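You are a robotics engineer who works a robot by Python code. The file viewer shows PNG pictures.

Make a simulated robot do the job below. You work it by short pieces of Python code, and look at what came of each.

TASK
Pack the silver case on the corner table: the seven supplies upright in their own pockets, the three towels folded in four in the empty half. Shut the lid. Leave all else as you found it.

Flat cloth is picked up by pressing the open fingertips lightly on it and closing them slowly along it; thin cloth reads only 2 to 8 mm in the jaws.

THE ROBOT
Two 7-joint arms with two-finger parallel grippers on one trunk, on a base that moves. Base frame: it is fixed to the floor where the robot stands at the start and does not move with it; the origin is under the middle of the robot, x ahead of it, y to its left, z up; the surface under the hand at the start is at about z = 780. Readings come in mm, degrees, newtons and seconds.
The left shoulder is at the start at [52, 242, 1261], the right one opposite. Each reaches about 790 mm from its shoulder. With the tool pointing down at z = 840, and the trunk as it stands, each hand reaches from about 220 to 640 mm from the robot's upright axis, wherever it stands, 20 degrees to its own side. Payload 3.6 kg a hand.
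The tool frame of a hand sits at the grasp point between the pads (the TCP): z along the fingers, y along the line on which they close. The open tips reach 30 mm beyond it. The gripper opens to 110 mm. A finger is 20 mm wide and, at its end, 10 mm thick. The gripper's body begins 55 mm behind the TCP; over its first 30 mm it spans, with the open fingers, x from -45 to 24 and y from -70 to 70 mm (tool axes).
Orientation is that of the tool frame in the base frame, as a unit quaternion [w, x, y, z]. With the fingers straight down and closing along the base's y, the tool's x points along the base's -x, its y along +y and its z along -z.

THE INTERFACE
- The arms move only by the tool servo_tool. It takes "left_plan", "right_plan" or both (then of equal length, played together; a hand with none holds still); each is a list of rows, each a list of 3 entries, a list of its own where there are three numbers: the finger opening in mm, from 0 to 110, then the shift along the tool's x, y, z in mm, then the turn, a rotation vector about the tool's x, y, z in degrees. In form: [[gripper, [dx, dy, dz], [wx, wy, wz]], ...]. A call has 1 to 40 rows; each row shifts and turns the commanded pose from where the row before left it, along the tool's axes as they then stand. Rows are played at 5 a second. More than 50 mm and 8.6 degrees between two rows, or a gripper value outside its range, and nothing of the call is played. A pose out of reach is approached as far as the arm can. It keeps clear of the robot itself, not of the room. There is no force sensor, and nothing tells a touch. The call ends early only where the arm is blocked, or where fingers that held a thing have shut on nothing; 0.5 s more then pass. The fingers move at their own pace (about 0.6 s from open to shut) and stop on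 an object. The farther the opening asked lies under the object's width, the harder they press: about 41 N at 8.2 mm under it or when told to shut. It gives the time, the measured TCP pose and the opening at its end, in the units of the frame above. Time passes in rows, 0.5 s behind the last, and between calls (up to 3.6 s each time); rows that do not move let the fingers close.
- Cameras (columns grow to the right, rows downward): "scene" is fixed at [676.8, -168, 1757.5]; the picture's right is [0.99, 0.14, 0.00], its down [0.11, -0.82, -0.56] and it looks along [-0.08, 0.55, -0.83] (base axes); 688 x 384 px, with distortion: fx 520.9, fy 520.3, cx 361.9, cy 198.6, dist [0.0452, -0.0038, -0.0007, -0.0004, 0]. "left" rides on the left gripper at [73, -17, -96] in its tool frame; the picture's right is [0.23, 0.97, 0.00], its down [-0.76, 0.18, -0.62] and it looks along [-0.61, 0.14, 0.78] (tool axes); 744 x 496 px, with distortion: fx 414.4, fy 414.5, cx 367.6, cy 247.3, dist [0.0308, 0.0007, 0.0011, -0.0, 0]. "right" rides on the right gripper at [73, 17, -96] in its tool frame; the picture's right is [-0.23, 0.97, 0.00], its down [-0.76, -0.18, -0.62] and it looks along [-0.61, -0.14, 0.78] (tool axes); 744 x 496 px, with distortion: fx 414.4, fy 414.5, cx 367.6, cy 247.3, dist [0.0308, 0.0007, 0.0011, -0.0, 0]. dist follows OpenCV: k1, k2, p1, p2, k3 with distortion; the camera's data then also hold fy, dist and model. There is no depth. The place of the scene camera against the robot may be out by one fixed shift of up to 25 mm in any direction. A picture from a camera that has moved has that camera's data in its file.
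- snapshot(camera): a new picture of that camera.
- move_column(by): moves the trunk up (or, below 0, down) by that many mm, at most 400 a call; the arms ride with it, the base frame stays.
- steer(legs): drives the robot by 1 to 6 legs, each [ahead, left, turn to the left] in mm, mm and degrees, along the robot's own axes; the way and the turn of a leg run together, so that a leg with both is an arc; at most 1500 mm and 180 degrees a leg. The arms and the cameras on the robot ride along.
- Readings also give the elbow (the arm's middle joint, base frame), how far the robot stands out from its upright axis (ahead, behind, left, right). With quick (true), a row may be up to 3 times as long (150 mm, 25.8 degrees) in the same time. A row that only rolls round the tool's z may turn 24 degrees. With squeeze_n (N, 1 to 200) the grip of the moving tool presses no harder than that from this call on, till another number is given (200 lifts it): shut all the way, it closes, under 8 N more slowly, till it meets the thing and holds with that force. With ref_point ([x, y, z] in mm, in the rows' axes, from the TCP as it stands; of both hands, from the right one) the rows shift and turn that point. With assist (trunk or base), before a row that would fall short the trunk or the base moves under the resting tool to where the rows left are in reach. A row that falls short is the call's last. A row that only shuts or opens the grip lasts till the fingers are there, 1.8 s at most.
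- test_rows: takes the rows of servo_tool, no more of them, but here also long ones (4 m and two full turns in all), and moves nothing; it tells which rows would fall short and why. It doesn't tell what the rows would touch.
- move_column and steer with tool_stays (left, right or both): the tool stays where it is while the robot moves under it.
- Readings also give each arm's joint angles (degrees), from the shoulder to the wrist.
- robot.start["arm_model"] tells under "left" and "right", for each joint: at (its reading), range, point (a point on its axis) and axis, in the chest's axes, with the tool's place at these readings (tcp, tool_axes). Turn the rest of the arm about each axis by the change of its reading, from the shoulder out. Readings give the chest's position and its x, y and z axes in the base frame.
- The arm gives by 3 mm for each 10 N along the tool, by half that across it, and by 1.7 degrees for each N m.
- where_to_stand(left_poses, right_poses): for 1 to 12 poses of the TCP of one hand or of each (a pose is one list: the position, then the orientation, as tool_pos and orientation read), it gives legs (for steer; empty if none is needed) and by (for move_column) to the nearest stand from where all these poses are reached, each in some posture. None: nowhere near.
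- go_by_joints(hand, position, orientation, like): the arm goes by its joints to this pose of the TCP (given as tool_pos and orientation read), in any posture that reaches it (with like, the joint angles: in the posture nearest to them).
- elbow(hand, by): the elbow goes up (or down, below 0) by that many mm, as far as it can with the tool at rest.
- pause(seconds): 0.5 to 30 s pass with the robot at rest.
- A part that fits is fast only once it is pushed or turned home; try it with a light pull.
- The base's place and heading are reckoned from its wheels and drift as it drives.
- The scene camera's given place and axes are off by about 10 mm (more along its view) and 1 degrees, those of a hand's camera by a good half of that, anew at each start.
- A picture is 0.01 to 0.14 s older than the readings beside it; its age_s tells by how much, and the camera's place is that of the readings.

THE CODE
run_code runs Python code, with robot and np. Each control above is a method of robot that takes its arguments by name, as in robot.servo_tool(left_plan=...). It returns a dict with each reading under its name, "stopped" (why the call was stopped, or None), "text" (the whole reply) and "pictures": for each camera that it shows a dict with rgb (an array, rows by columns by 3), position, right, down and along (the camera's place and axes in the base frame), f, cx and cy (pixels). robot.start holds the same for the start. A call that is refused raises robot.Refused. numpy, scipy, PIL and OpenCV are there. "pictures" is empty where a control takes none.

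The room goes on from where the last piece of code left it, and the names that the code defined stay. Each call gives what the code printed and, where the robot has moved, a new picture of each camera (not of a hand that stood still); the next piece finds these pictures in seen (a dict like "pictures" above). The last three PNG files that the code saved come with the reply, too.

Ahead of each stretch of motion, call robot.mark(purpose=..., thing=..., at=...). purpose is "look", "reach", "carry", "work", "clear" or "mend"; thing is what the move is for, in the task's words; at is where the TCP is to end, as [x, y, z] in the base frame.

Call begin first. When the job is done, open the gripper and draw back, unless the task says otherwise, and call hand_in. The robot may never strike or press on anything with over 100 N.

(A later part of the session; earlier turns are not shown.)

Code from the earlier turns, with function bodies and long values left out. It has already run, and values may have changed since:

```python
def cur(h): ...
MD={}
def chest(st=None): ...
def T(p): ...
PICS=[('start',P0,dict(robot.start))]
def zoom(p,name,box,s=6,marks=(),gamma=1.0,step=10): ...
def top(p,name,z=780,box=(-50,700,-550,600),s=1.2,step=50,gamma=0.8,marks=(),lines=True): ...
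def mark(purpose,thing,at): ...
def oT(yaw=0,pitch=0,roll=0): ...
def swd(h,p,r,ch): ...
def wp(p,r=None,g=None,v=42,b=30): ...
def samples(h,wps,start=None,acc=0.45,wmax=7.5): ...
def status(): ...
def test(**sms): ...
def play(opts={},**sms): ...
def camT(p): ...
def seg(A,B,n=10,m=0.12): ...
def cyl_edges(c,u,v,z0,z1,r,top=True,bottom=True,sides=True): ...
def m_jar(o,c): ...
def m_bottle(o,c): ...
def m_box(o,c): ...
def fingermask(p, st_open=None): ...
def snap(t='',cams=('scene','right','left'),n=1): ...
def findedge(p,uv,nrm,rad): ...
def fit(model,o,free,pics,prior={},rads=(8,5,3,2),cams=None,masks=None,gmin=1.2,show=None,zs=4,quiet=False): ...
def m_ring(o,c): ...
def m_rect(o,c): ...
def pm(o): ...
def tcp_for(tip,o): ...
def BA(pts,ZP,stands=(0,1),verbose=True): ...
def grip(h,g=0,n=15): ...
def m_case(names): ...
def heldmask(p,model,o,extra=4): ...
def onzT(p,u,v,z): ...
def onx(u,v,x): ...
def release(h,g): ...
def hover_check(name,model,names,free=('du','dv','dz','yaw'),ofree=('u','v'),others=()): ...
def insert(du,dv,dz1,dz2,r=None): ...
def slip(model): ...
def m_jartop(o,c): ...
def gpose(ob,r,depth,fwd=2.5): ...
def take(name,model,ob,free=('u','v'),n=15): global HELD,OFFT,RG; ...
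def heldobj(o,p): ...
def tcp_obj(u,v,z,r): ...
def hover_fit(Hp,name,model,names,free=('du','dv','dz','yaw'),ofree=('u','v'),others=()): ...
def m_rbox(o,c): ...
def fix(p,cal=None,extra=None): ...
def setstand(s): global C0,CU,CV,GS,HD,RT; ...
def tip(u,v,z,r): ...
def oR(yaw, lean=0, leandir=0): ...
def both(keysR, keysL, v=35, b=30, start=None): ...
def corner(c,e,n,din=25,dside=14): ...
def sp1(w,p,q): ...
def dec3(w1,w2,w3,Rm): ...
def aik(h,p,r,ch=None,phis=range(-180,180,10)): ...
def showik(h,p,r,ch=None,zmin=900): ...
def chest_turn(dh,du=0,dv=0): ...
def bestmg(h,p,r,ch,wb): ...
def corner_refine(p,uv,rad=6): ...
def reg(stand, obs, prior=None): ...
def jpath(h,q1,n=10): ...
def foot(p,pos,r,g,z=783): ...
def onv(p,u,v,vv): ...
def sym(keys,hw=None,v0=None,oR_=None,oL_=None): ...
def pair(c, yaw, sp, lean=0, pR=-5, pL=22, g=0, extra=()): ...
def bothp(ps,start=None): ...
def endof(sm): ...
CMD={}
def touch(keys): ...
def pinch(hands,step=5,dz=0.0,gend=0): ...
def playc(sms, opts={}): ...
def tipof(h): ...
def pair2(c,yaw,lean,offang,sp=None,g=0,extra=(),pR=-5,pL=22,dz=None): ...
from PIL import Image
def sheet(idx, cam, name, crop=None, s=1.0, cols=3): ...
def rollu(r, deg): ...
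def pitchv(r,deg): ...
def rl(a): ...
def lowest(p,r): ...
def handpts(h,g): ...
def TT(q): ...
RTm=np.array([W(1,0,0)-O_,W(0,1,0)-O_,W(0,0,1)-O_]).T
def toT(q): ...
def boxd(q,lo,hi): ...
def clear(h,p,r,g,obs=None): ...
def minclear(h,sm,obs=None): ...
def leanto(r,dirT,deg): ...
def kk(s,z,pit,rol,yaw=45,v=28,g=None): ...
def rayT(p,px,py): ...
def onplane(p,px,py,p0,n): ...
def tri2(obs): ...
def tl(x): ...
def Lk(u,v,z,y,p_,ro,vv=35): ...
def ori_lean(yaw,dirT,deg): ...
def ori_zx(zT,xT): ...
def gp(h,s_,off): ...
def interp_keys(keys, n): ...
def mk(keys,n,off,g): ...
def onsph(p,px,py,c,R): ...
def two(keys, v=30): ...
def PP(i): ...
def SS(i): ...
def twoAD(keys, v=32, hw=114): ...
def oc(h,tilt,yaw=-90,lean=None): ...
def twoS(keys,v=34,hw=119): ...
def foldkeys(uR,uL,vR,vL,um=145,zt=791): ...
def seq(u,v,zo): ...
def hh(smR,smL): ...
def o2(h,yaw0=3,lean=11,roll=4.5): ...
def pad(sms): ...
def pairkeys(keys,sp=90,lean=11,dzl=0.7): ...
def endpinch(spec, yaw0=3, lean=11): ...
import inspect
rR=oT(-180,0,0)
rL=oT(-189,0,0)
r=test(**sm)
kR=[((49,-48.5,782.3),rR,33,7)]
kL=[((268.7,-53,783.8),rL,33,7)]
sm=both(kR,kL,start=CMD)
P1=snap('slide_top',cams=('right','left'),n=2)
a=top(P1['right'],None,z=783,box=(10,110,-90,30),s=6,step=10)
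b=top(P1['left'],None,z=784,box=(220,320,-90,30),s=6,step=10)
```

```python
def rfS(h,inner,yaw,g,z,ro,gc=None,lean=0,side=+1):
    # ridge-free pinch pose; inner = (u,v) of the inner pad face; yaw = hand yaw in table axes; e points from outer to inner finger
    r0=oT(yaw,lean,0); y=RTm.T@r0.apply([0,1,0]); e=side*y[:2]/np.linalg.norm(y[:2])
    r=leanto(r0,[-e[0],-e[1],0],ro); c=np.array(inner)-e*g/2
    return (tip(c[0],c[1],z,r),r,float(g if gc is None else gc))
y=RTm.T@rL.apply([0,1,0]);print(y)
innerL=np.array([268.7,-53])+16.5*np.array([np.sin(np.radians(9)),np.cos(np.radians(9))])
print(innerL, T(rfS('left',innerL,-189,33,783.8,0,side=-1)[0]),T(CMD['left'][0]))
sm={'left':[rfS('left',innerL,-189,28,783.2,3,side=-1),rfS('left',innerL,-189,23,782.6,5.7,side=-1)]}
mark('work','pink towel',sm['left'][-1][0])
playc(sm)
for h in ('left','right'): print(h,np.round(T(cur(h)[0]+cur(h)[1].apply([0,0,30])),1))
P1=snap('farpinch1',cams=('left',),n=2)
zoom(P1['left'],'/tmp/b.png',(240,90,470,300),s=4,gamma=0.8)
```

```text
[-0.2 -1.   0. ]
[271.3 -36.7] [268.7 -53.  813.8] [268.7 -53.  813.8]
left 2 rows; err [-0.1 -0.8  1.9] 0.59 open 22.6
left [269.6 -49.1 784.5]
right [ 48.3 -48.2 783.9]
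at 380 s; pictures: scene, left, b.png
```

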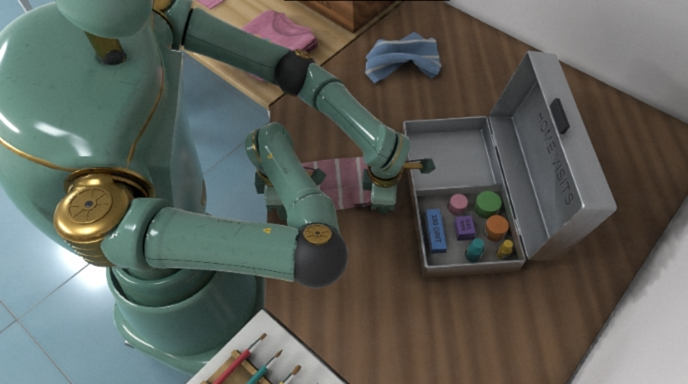

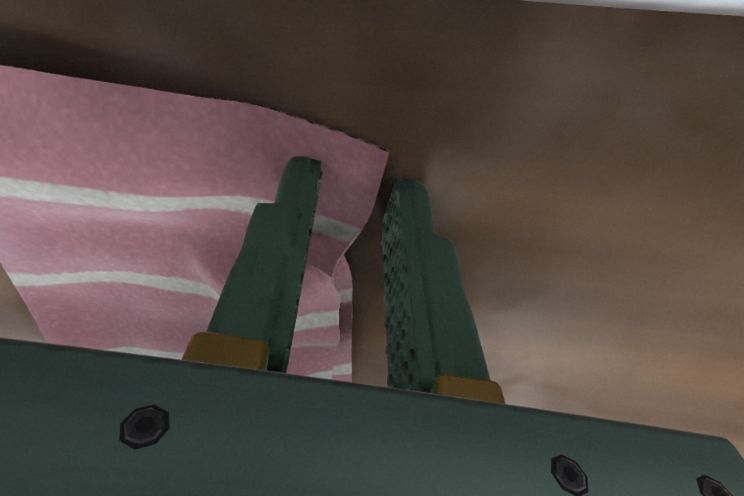

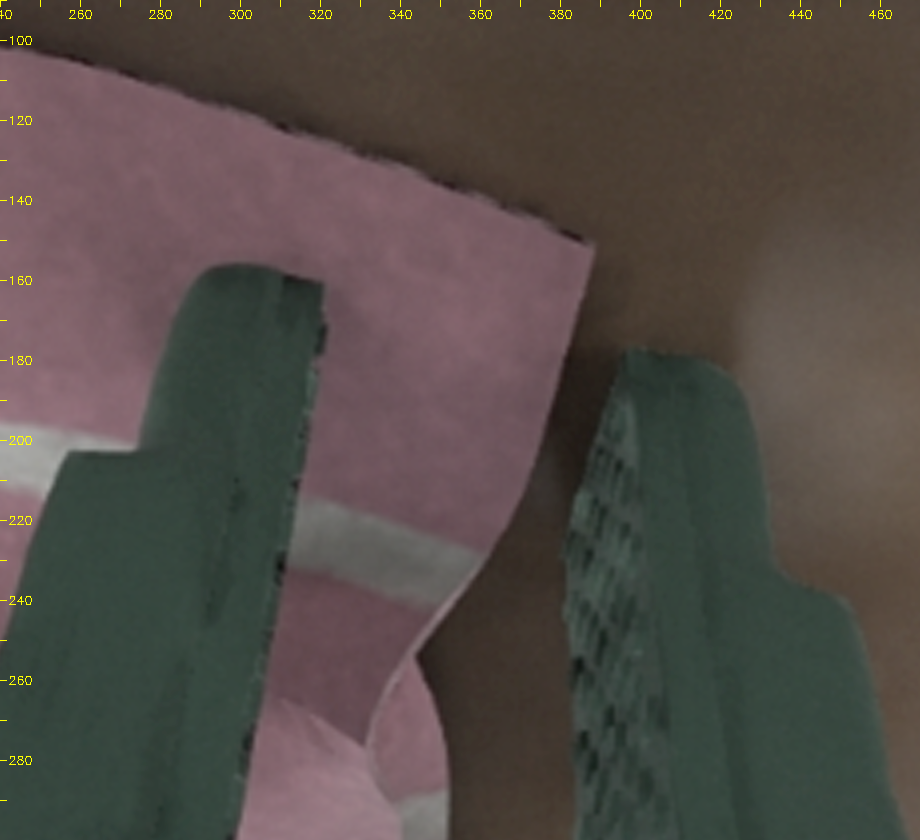

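```python
sm={'left':[rfS('left',innerL,-189,g,782.5,ro,side=-1) for g,ro in((19,6.5),(15,7.5),(11,8))]}
playc(sm)
for h in ('left',): print(h,np.round(T(cur(h)[0]+cur(h)[1].apply([0,0,30])),1))
P1=snap('farpinch2',cams=('left',),n=2)
zoom(P1['left'],'/tmp/b.png',(240,90,470,300),s=4,gamma=0.8)
```

```text
left 3 rows; err [-0.2 -0.9  2.2] 0.45 open 11.3
left [270.2 -43.2 784.7]
at 381 s; pictures: scene, left, b.png
```

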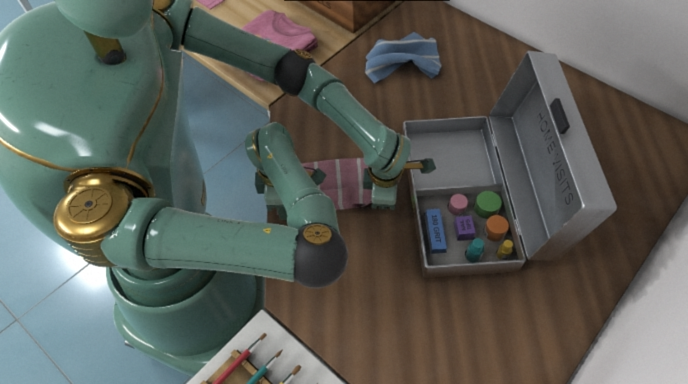

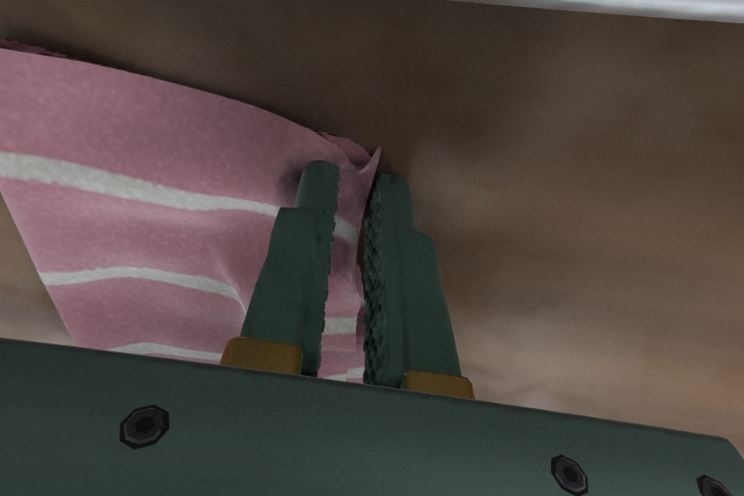

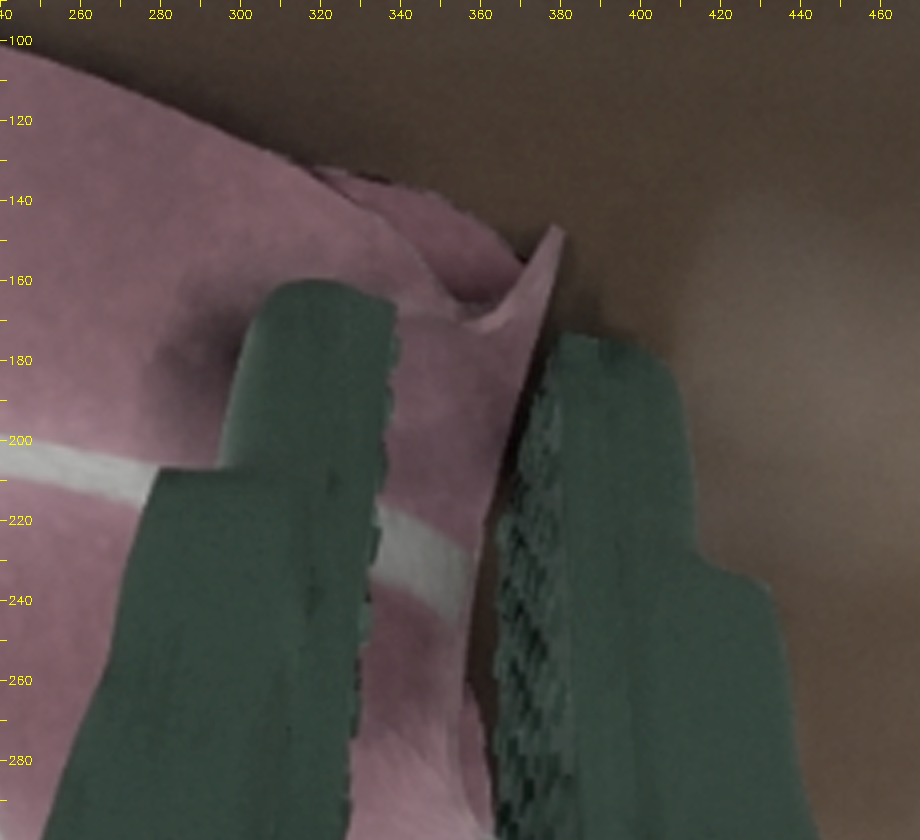

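```python
sm={'left':[rfS('left',innerL,-189,11,783.4,3.5,side=-1),rfS('left',innerL,-189,11,784.2,-1,side=-1),rfS('left',innerL,-189,6,784.8,-1,gc=0,side=-1),rfS('left',innerL,-189,4,785.3,-1,gc=0,side=-1),rfS('left',innerL,-189,4,785.6,-1,gc=0,side=-1)]}
playc(sm)
for h in ('left',): print(h,np.round(T(cur(h)[0]+cur(h)[1].apply([0,0,30])),1))
P1=snap('farpinch3',cams=('left',),n=2)
zoom(P1['left'],'/tmp/b.png',(240,90,470,300),s=4,gamma=0.8)
```

```text
left 5 rows; err [0.5 0.1 1. ] 0.43 open 2.0
left [271.5 -38.8 786.6]
at 382 s; pictures: scene, left, b.png
```

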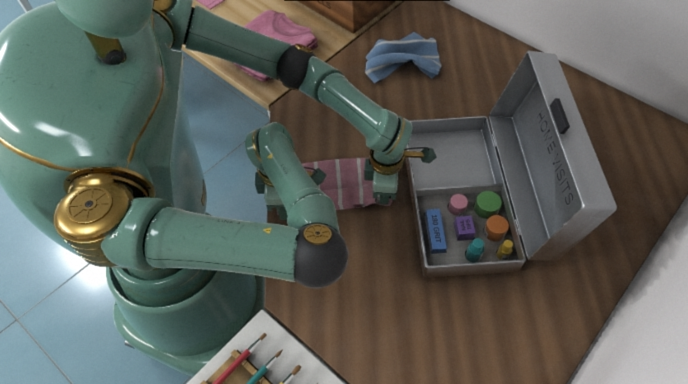

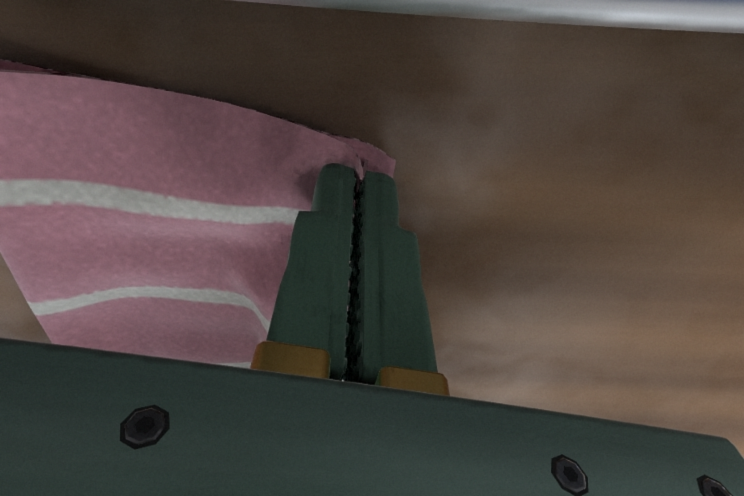

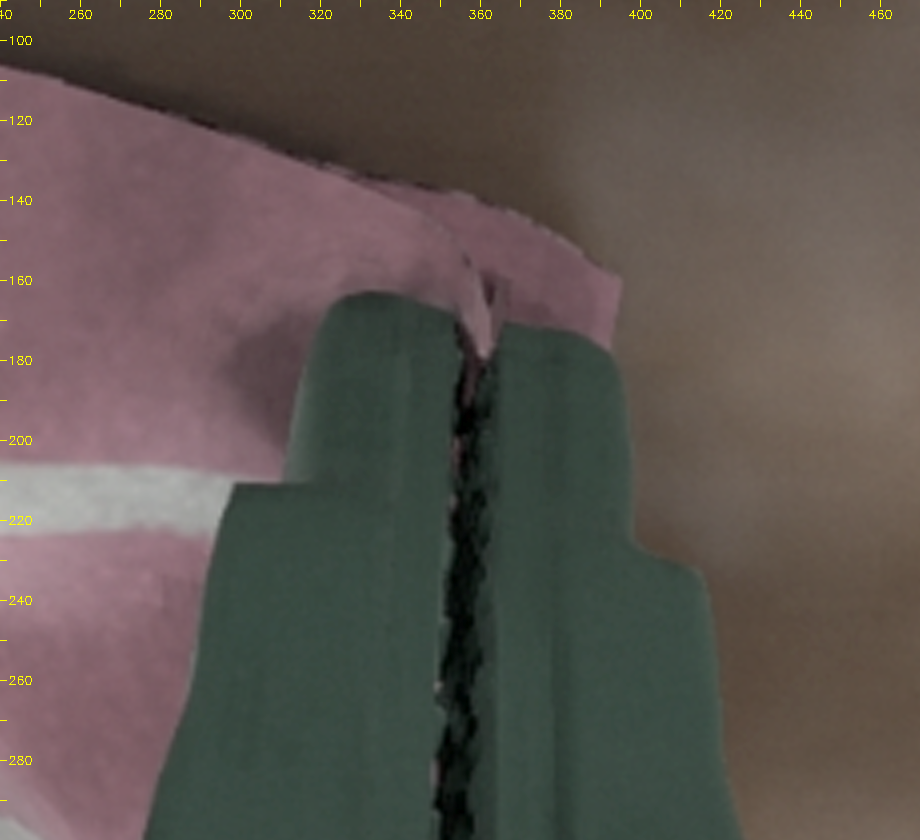

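```python
rL2=oT(-183,0,0)
sm={'left':samples('left',[wp(tip(271,-39,806,rL),rL,0,v=15,b=10),wp(tip(263,-42,868,rL2),rL2,0,v=25)],start=CMD['left'])}
mark('work','pink towel',sm['left'][-1][0])
playc(sm)
for h in ('left','right'): print(h,np.round(T(cur(h)[0]+cur(h)[1].apply([0,0,30])),1))
P1=snap('peel',n=2)
zoom(P1['right'],'/tmp/a.png',(200,0,480,240),s=3.3,gamma=0.8)
```

```text
left 5 rows; err [-0.2  0.2  0.6] 0.29 open 2.0
left [262.9 -41.8 868.6]
right [ 48.5 -48.4 783.9]
at 384 s; pictures: scene, left, a.png
```

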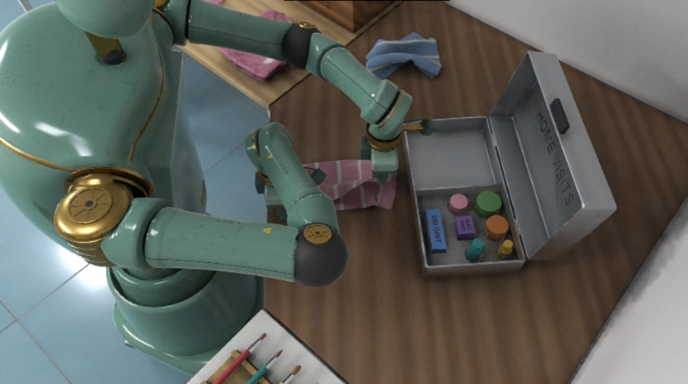

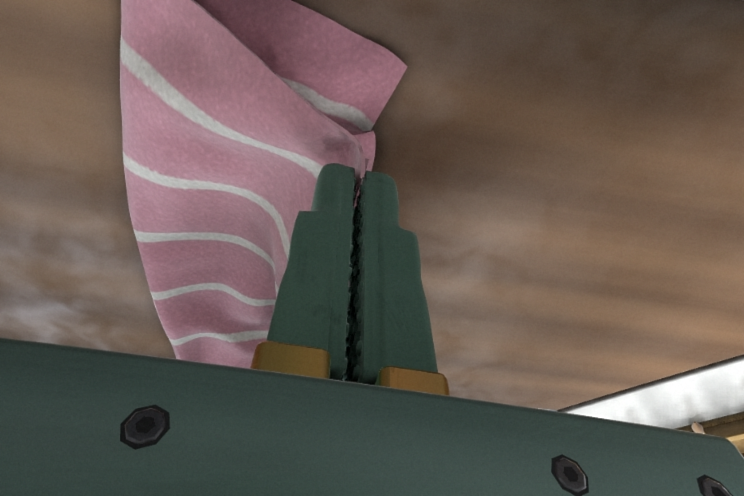

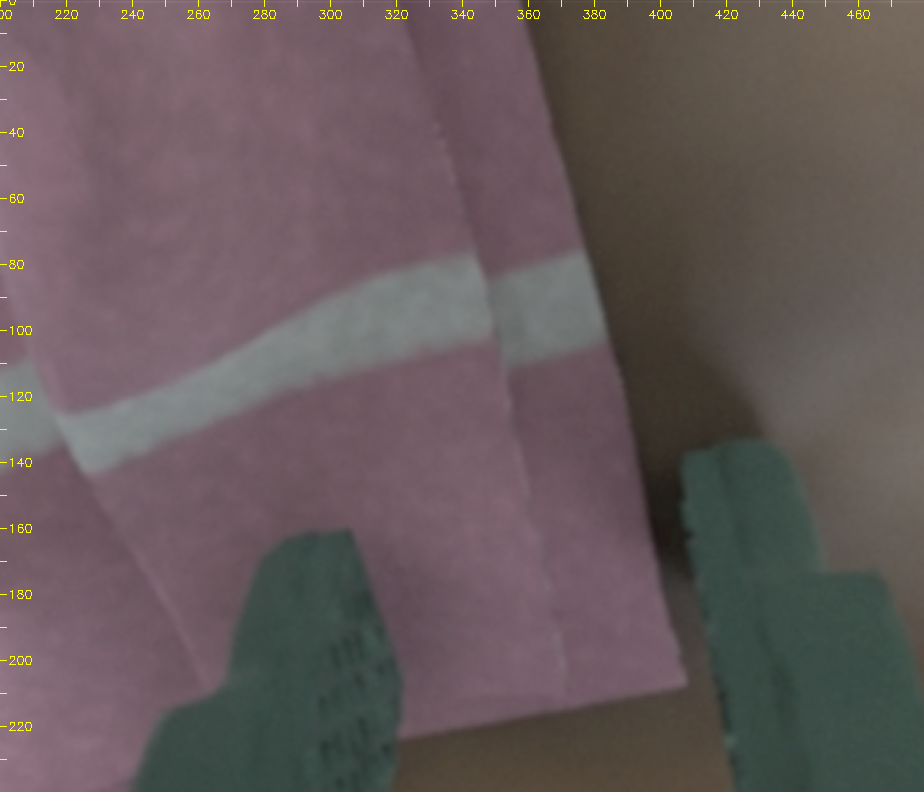

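```python
rL2=oT(-175,0,0)
sm={'left':samples('left',[wp(tip(222,-48,948,rL2),rL2,0,v=25)],start=CMD['left'])}
print(hh([CMD['right']],sm['left']), test(**sm)['text'][:100])
playc(sm)
for h in ('left','right'): print(h,np.round(T(cur(h)[0]+cur(h)[1].apply([0,0,30])),1))
P1=snap('peel2',n=2)
zoom(P1['right'],'/tmp/a.png',(200,0,480,240),s=3.3,gamma=0.8)
```

```text
5 rows; test: every row is in reach
[67, 68, 75, 69, 64] every row is in reach
left 5 rows; err [-0.9  1.2 -0.2] 0.58 open 2.0
left [221.2 -47.  947.8]
right [ 48.8 -48.5 784. ]
at 386 s; pictures: scene, left, a.png
```

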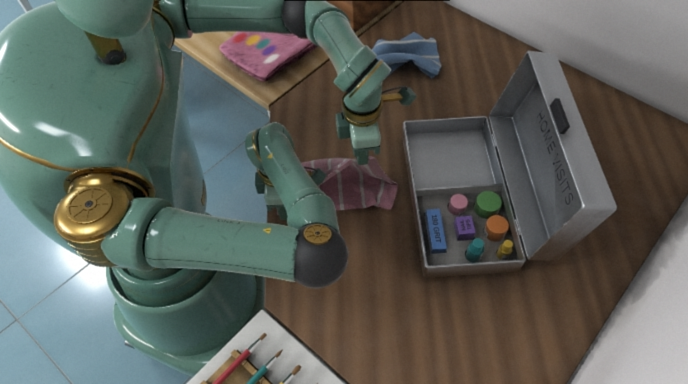

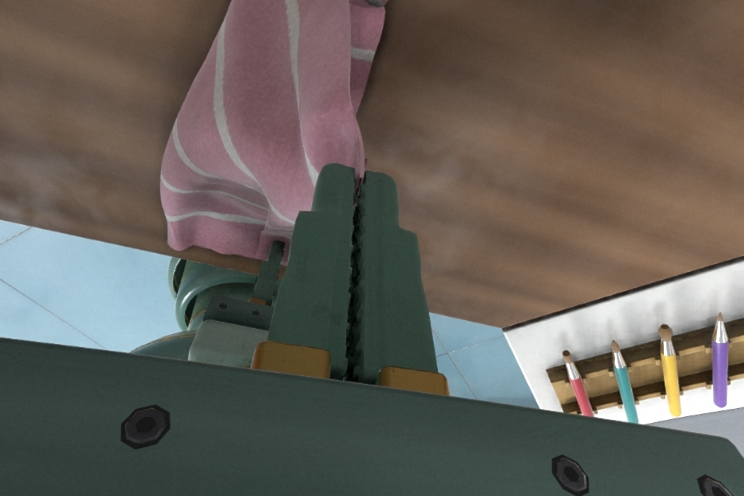

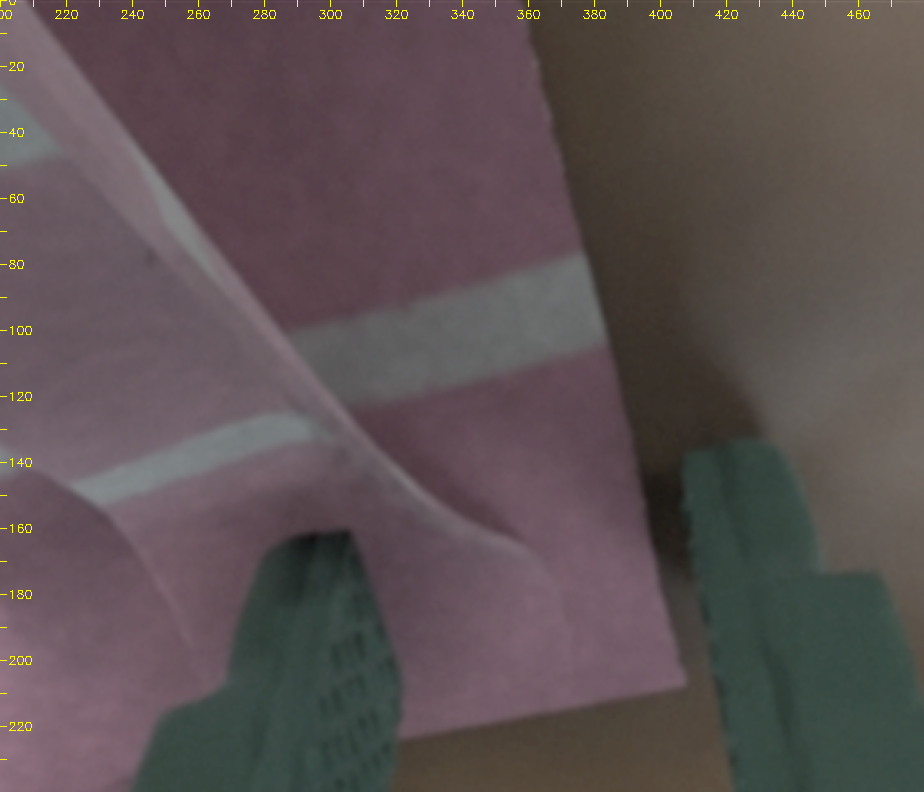

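```python
innerR=np.array([49,-32.0])
print(T(rfS('right',innerR,-180,33,782.3,0,side=-1)[0]),T(CMD['right'][0]))
sm={'right':[rfS('right',innerR,-180,g,782.3-g/2*np.sin(np.radians(ro)),ro,side=-1) for g,ro in((27,0.5),(22,2),(17,3),(12,3.5))]}
mark('work','pink towel',sm['right'][-1][0])
playc(sm)
for h in ('right',): print(h,np.round(T(cur(h)[0]+cur(h)[1].apply([0,0,30])),1))
P1=snap('nearpinch1',cams=('right',),n=2)
zoom(P1['right'],'/tmp/a.png',(240,40,480,250),s=4,gamma=0.8)
```

```text
[ 49.  -48.5 812.3] [ 49.  -48.5 812.3]
right 4 rows; err [-0.2 -1.3  1.2] 0.37 open 11.3
right [ 48.9 -39.4 783.2]
at 387 s; pictures: scene, right, a.png
```

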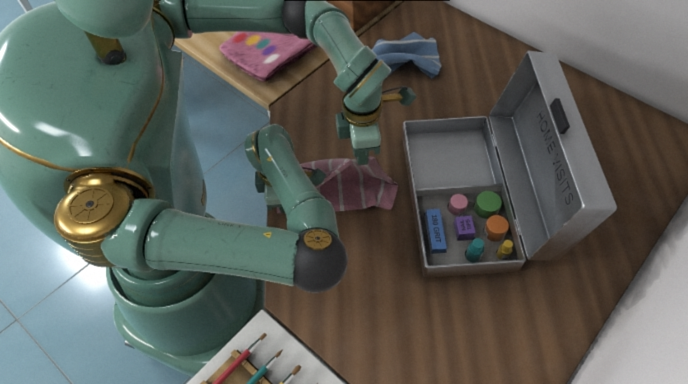

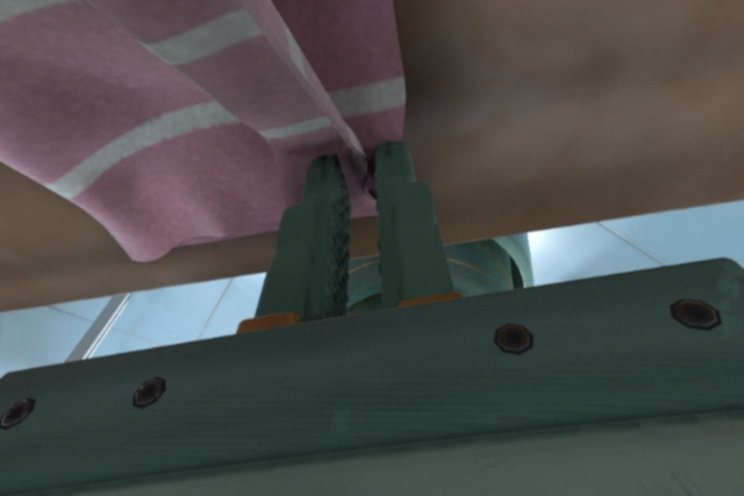

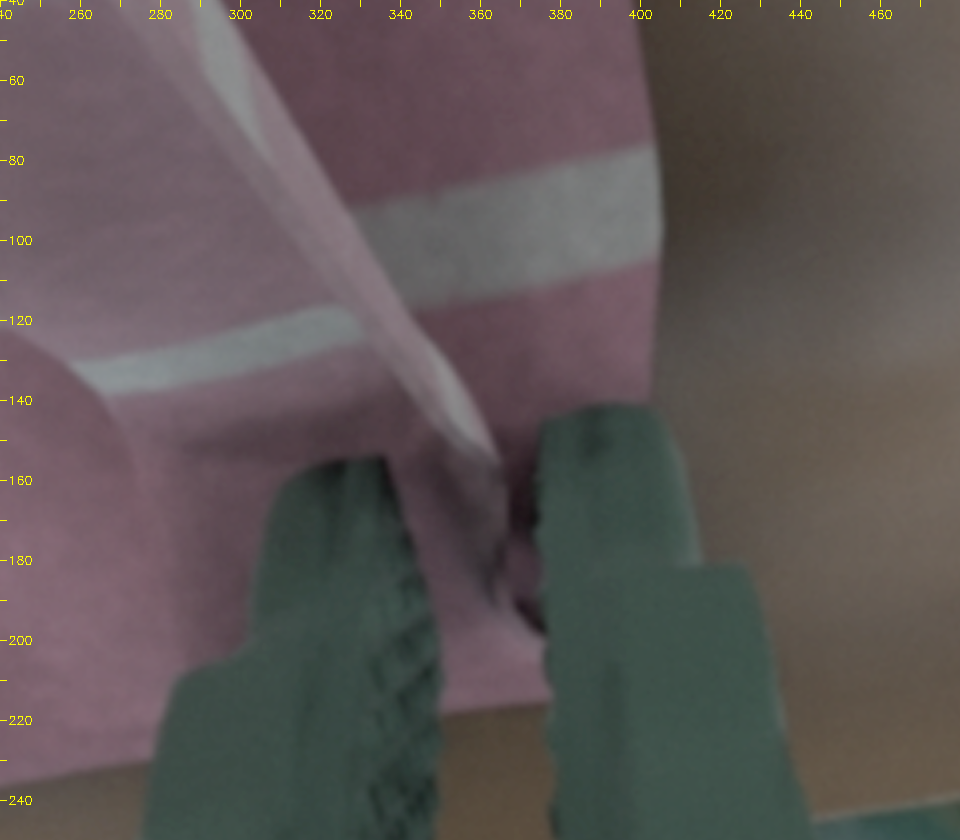

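```python
sm={'right':[rfS('right',innerR,-180,12,783.0,0,side=-1),rfS('right',innerR,-180,12,784.3,-3,side=-1)]}
playc(sm)
for h in ('right',): print(h,np.round(T(cur(h)[0]+cur(h)[1].apply([0,0,30])),1))
P1=snap('nearpinch2',cams=('right',),n=2)
zoom(P1['right'],'/tmp/a.png',(240,40,480,250),s=4,gamma=0.8)
```

```text
right 2 rows; err [ 0.1 -0.5  0.3] 0.38 open 11.3
right [ 49.  -38.4 784.6]
at 387 s; pictures: scene, right, a.png
```

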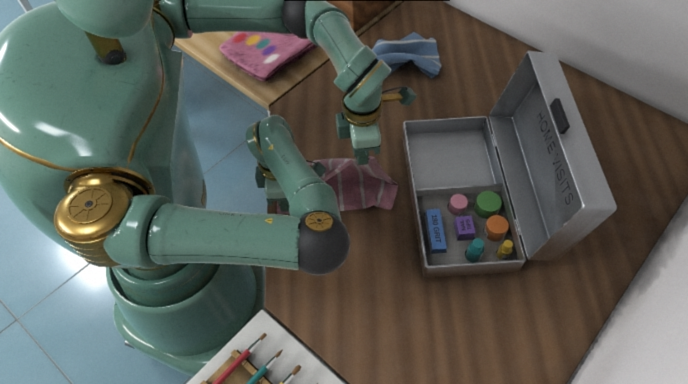

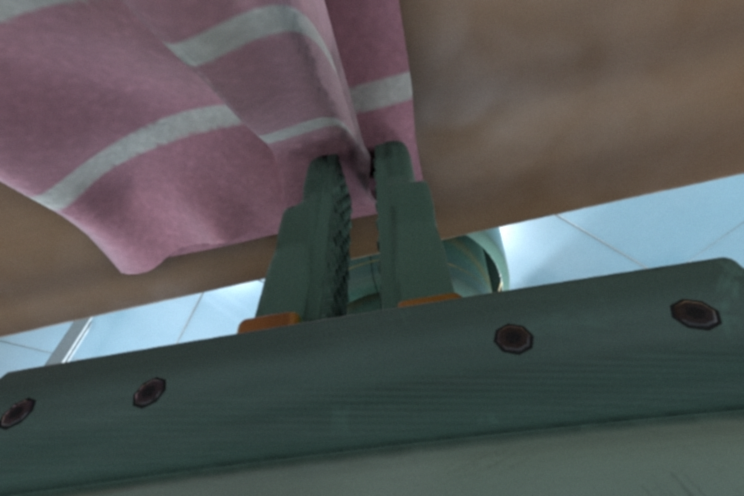

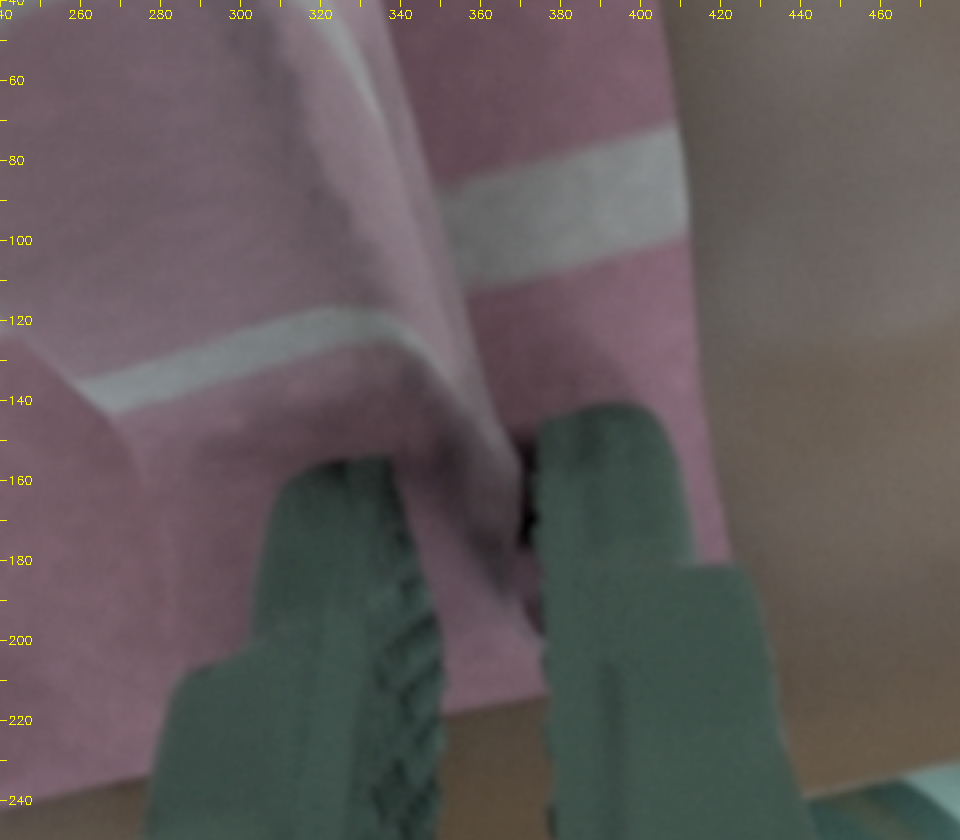

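```python
sm={'right':[rfS('right',innerR,-180,7,784.6,-2,gc=0,side=-1),rfS('right',innerR,-180,5,785.0,-1,gc=0,side=-1),rfS('right',innerR,-180,5,785.2,0,gc=0,side=-1),rfS('right',innerR,-180,5,792,0,gc=0,side=-1),rfS('right',innerR+[-2,0],-180,5,808,0,gc=0,side=-1),rfS('right',innerR+[-6,0],-180,5,825,0,gc=0,side=-1)]}
playc(sm)
for h in ('right',): print(h,np.round(T(cur(h)[0]+cur(h)[1].apply([0,0,30])),1))
P1=snap('nearpinch3',cams=('right','left'),n=2)
zoom(P1['right'],'/tmp/a.png',(240,40,480,250),s=4,gamma=0.8)
Image.fromarray(P1['left']['rgb']).save('/tmp/b.png')
```

```text
right 6 rows; err [-0.1 -1.   0.1] 0.16 open 2.0
right [ 42.9 -35.6 825.1]
at 389 s; pictures: scene, right, a.png, b.png
```

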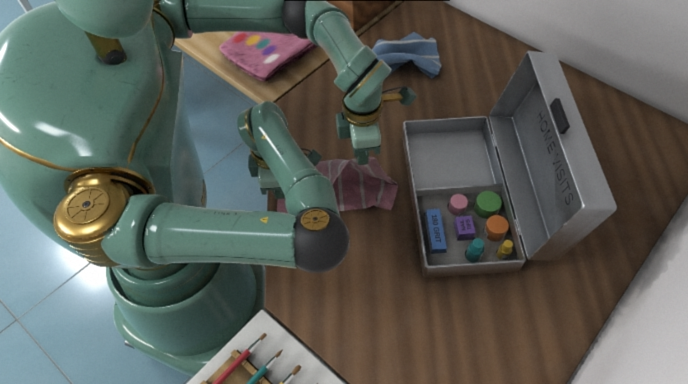

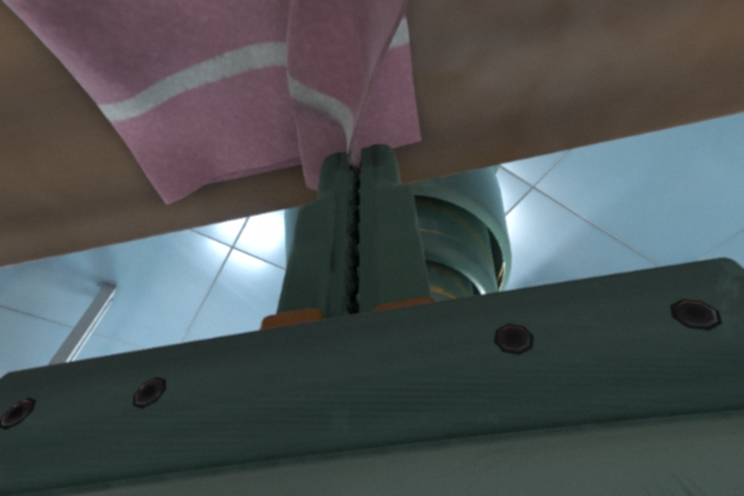

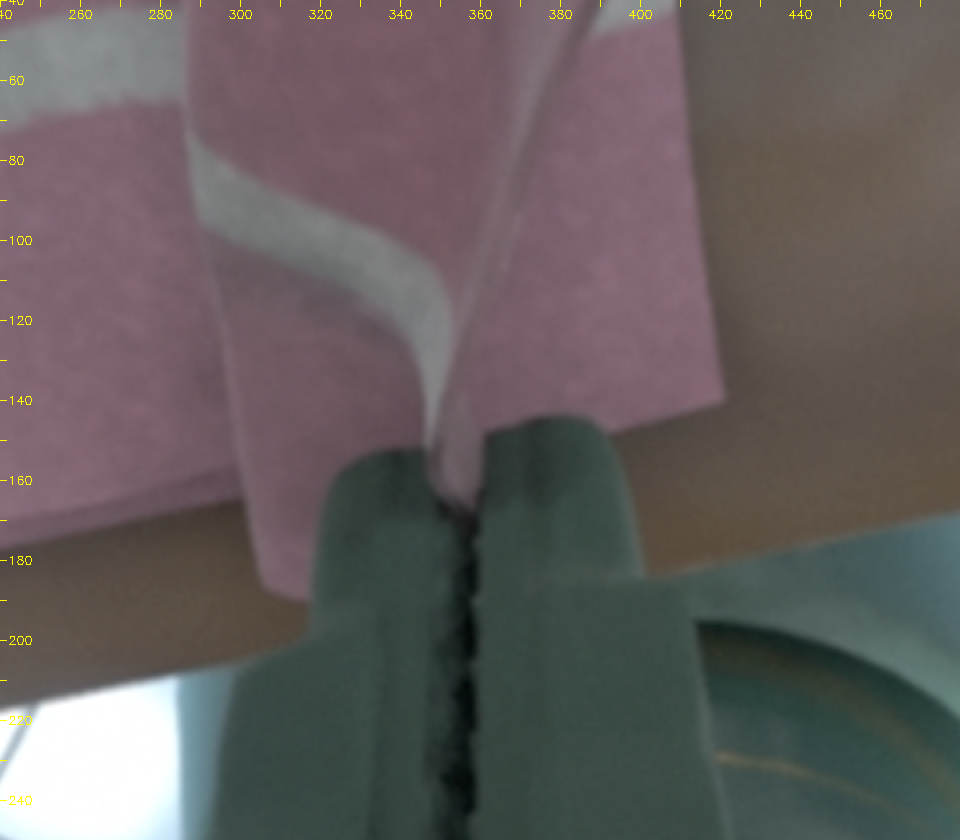

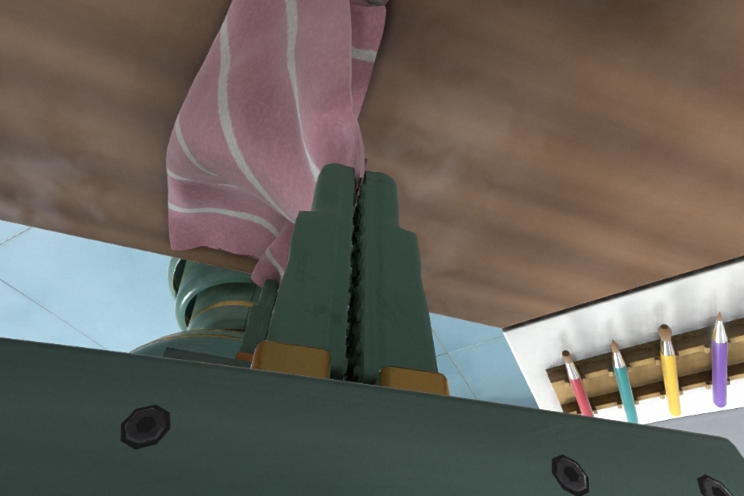

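```python
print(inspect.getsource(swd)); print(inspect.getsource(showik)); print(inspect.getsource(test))
for vc in (-70,-50,-30,-10,10):
    out=[]
    for nm,v,ro in (('start',vc-110,8),('end',vc+110,-12)):
        for h,u in (('right',253),('left',163)):
            r=o2(h,0,11,ro) if ro>0 else leanto(oT(-180 if h=='right' else 0,11,0),[0,1,0],-ro)
            out.append((nm,h,np.round(swd(h,tip(u,v,783,r),r))))
    print(vc,out)
```

```text
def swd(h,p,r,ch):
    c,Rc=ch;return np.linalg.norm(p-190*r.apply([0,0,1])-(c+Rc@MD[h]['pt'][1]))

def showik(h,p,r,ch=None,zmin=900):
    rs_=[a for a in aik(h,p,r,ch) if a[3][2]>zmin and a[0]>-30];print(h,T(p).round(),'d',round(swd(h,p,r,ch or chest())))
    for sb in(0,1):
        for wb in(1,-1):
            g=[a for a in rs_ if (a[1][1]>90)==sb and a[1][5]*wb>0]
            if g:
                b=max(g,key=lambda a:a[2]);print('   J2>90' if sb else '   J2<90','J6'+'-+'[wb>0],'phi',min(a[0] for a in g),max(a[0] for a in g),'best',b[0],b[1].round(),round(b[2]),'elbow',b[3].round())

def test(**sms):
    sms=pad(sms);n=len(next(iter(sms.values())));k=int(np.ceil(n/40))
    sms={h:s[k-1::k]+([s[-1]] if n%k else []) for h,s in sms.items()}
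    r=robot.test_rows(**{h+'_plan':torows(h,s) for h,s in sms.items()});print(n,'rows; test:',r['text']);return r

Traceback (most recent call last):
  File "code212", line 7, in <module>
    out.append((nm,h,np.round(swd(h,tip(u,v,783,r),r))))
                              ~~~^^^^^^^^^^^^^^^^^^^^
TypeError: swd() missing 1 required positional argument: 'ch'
at 389 s; pictures: none, as the robot has not moved
```

```python
CH=chest()
for vc in (-70,-50,-30,-10,10):
    out=[]
    for nm,v,ro in (('start',vc-110,8),('end',vc+110,-12)):
        for h,u in (('right',253),('left',163)):
            r=o2(h,0,11,ro) if ro>0 else leanto(oT(-180 if h=='right' else 0,11,0),[0,1,0],-ro)
            out.append((nm,h,int(swd(h,tip(u,v,783,r),r,CH))))
    print(vc,out)
print(T(CH[0]+CH[1]@MD['right']['pt'][1]),T(CH[0]+CH[1]@MD['left']['pt'][1]))
for i in range(112,130):
    t,PP_,S_=PICS[i]
    print(i,t,[np.round(T(np.array(S_[h+'_tool_pos']))) for h in ('right','left')] if 'right_tool_pos' in S_ else list(S_)[:8])
```

```text
-70 [('start', 'right', 478), ('start', 'left', 548), ('end', 'right', 582), ('end', 'left', 356)]
-50 [('start', 'right', 480), ('start', 'left', 532), ('end', 'right', 594), ('end', 'left', 348)]
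-30 [('start', 'right', 483), ('start', 'left', 517), ('end', 'right', 606), ('end', 'left', 342)]
-10 [('start', 'right', 486), ('start', 'left', 501), ('end', 'right', 619), ('end', 'left', 336)]
10 [('start', 'right', 491), ('start', 'left', 486), ('end', 'right', 632), ('end', 'left', 331)]
[-171.7 -250.  1092.5] [-188.2  233.1 1092.6]
112 hang_ad5 [array([ 162., -111., 1072.]), array([ 158.,  116., 1098.])]
113 hang_ad6 [array([ 162., -111., 1072.]), array([ 161.,  113., 1095.])]
114 hang_ad6 [array([ 162., -111., 1072.]), array([ 161.,  113., 1095.])]
115 laid2 [array([  66., -119.,  856.]), array([ 47., 109., 872.])]
116 pre_far [array([258., -89., 851.]), array([197., 133., 851.])]
117 hang_bc [array([ 293.,  -89., 1063.]), array([ 293.,  149., 1062.])]
118 laid3 [array([ 65., -89., 861.]), array([ 65., 149., 861.])]
119 fold1_open [array([237., -79., 821.]), array([232., 158., 821.])]
120 fold1_pressed [array([237., -80., 815.]), array([233., 157., 820.])]
121 fold1_spread [array([255., -81., 814.]), array([233., 157., 820.])]
122 fold1_look [array([255., -80., 870.]), array([240., 168., 863.])]
123 pre_end [array([275., -86., 845.]), array([174., -92., 843.])]
124 touch_end [array([273., -85., 814.]), array([177., -95., 816.])]
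125 pinch_end [array([271., -72., 814.]), array([175., -83., 818.])]
126 lift_end [array([270., -31., 910.]), array([174., -39., 911.])]
127 strip_hang [array([ 260.,    3., 1125.]), array([ 261.,   98., 1126.])]
128 strip_hang [array([ 260.,    3., 1125.]), array([ 261.,   98., 1126.])]
129 strip_hang [array([ 260.,    3., 1125.]), array([ 261.,   98., 1126.])]
at 389 s; pictures: none, as the robot has not moved
```

```python
def hangkeys(keys,hw):
    wR=[];wL=[]
    for u,v,z,ph,*o in keys:
        d=np.array([np.cos(np.radians(ph)),np.sin(np.radians(ph))])*hw; r=oT(ph-180,0,0); vv=o[0] if o else 30
        wR.append(((u-d[0],v-d[1],z),r,0,vv)); wL.append(((u+d[0],v+d[1],z+0.7),r,0,vv))
    return wR,wL
HW=114
wR,wL=hangkeys([(170,-55,1058,12),(215,-65,1060,50),(288,-70,1058,90)],HW)
wR=[((50,-45,950),oT(-180),0,32)]+wR; wL=[((262,-50,1010),oT(-176),0,32)]+wL
sm=both(wR,wL,start=CMD)
r=test(**sm)
print([round(np.linalg.norm(a[0]-b[0])) for a,b in zip(sm['right'],sm['left'])]); print(hh(sm['right'],sm['left']))
print(minclear('right',sm['right']),minclear('left',sm['left']))
```

```text
21 rows; test: every row is in reach
[217, 216, 216, 217, 219, 219, 221, 223, 223, 220, 216, 216, 220, 224, 220, 215, 214, 217, 222, 226, 228]
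[56, 53, 53, 59, 66, 71, 75, 80, 80, 77, 73, 73, 77, 81, 77, 72, 71, 74, 79, 83, 85]
{'front': (221, 0), 'left': (278, 0), 'back': (317, 20), 'div': (224, 0), 'sup': (224, 0), 'tall': (231, 20), 'lid': (252, 20), 'table': (51, 0)} {'front': (154, 0), 'left': (236, 0), 'back': (305, 3), 'div': (159, 0), 'sup': (156, 0), 'tall': (224, 1), 'lid': (242, 5), 'table': (170, 0)}
at 389 s; pictures: scene
```

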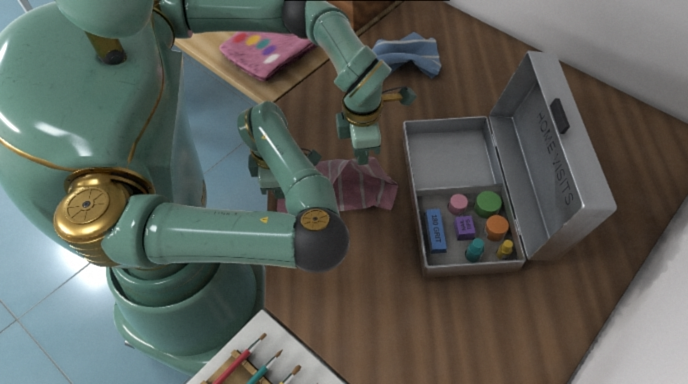

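```python
wR,wL=hangkeys([(168,-55,1056,8),(185,-60,1062,30),(215,-65,1062,50),(250,-68,1060,70),(286,-70,1058,90)],HW)
wR=[((48,-45,950),oT(-180),0,32)]+wR; wL=[((264,-50,1010),oT(-176),0,32)]+wL
sm=both(wR,wL,start=CMD)
r=test(**sm)
if 'every row' in r['text']:
    mark('work','pink towel',sm['right'][-1][0])
    playc(sm)
    P1=snap('hang_top',n=2)
    zoom(P1['scene'],'/tmp/a.png',(300,30,460,280),s=4,gamma=0.8)
```

```text
22 rows; test: every row is in reach
right 22 rows; err [-1.2 -0.8  1.4] 0.12 open 2.0
left 22 rows; err [-0.1  0.4  0.4] 0.45 open 2.0
at 395 s; pictures: scene, right, left, a.png
```

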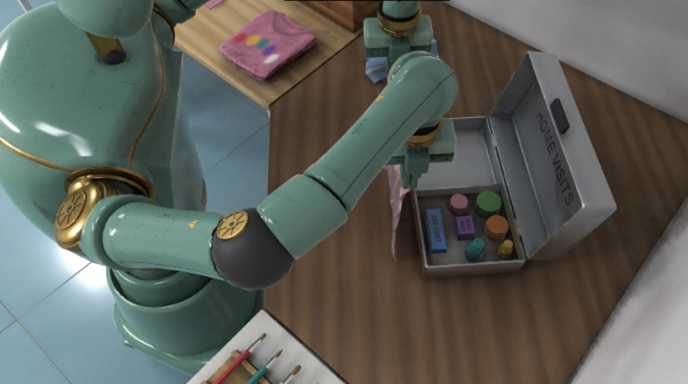

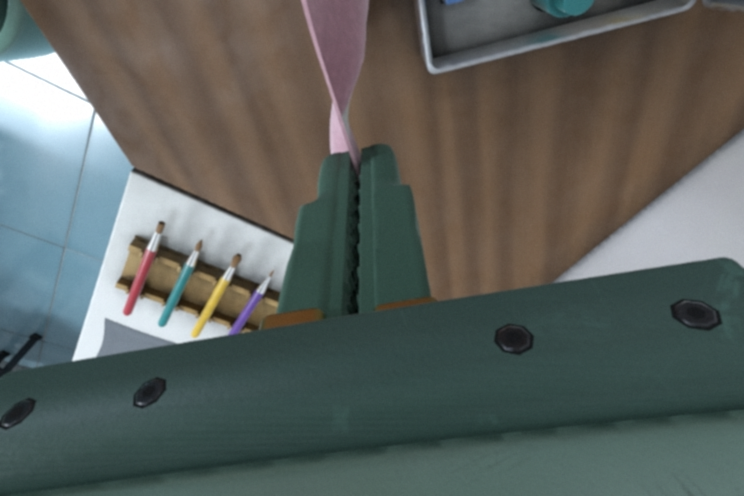

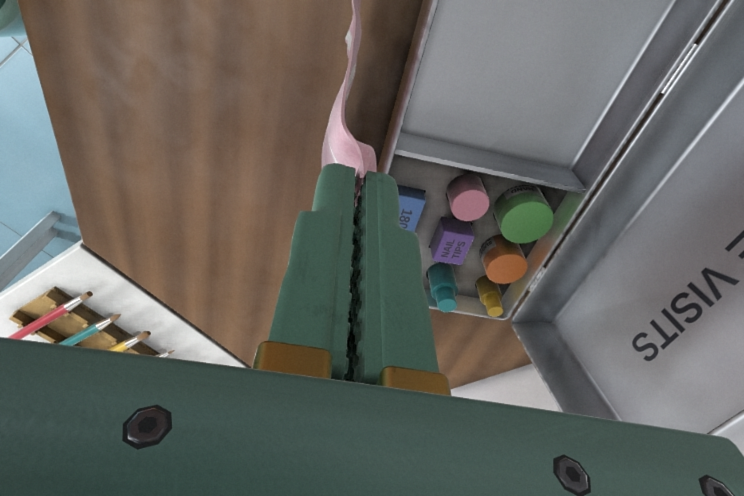

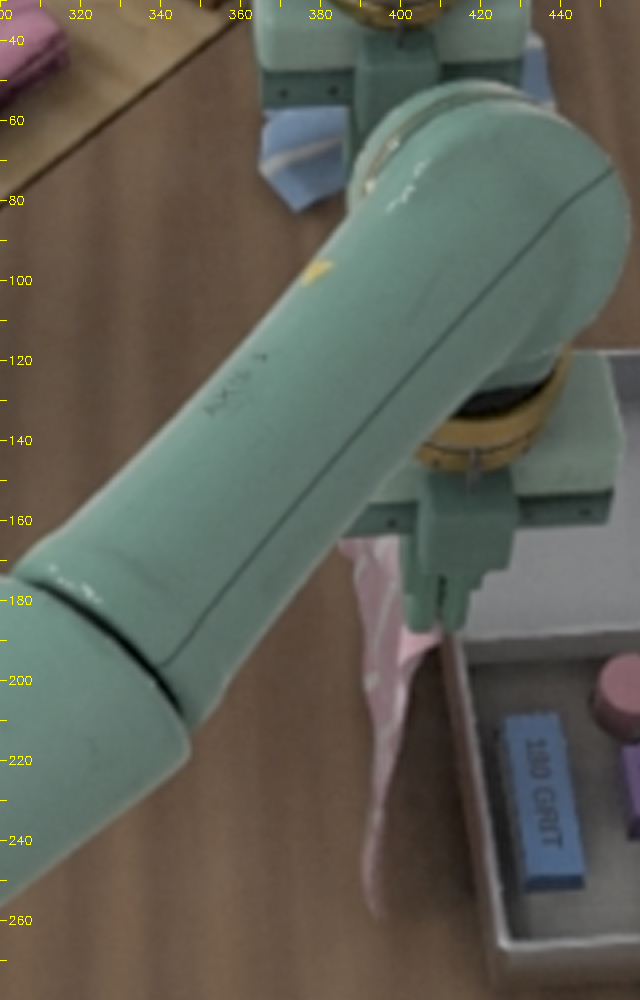

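```python
for v in (-205,-200,-195): print(onv(P1['scene'],394,259.5,v))
zoom(P1['left'],'/tmp/a.png',(280,0,420,200),s=4.5,gamma=0.8)
zoom(P1['right'],'/tmp/b.png',(280,0,420,200),s=4.5,gamma=0.8)
status()
```

```text
[ 267.9 -205.   824.4]
[ 269.  -200.   813.9]
[ 270.2 -195.   803.4]
right [ 284.8 -184.8 1089.4] yaw/pitch/roll [-90.   -0.1   0.1] open 2.0 q [ 136.   32. -106.   80. -104.  119.  -82.] elb [  75. -380. 1235.]
left [ 285.9   44.4 1089.1] yaw/pitch/roll [-90.3   0.3   0.2] open 2.0 q [ 127.    8.  -93.   63.  155. -125.    8.] elb [  98.  258. 1216.]
chest [-198.9   -8.7 1097.2] t 394.6
at 395 s; pictures: a.png, b.png
```

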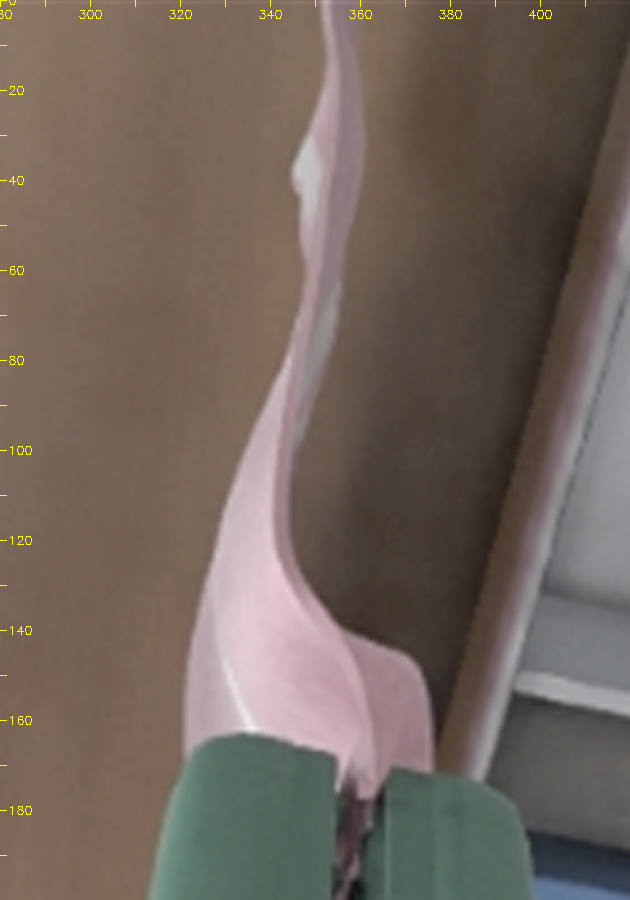

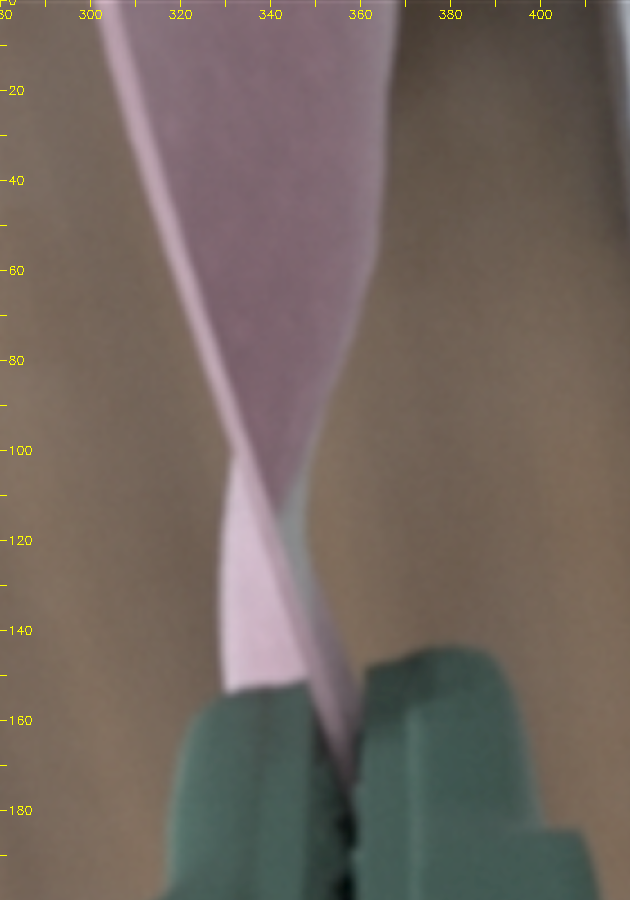

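```python
wR,wL=twoS([(284,1038,-70,0,22),(250,1012,-70,0,26),(78,848,-70,0,34)],hw=115)
sm=both(wR,wL,start=CMD)
r=test(**sm)
if 'every row' in r['text']:
    mark('work','pink towel',sm['right'][-1][0])
    playc(sm)
    P1=snap('laid4',n=2)
    a=top(P1['scene'],None,z=782,box=(0,340,-260,110),s=2.2,step=20); Image.fromarray(a).save('/tmp/a.png')
    a=top(P1['left'],None,z=782,box=(0,340,-260,110),s=2.2,step=20); Image.fromarray(a).save('/tmp/b.png')
    a=top(P1['right'],None,z=782,box=(0,340,-260,110),s=2.2,step=20); Image.fromarray(a).save('/tmp/c.png')
```

```text
12 rows; test: every row is in reach
right 12 rows; err [-0.6 -0.7  0.5] 0.12 open 2.0
left 12 rows; err [ 0.2  0.8 -0.1] 0.43 open 2.0
at 399 s; pictures: scene, right, left, a.png, b.png, c.png
```

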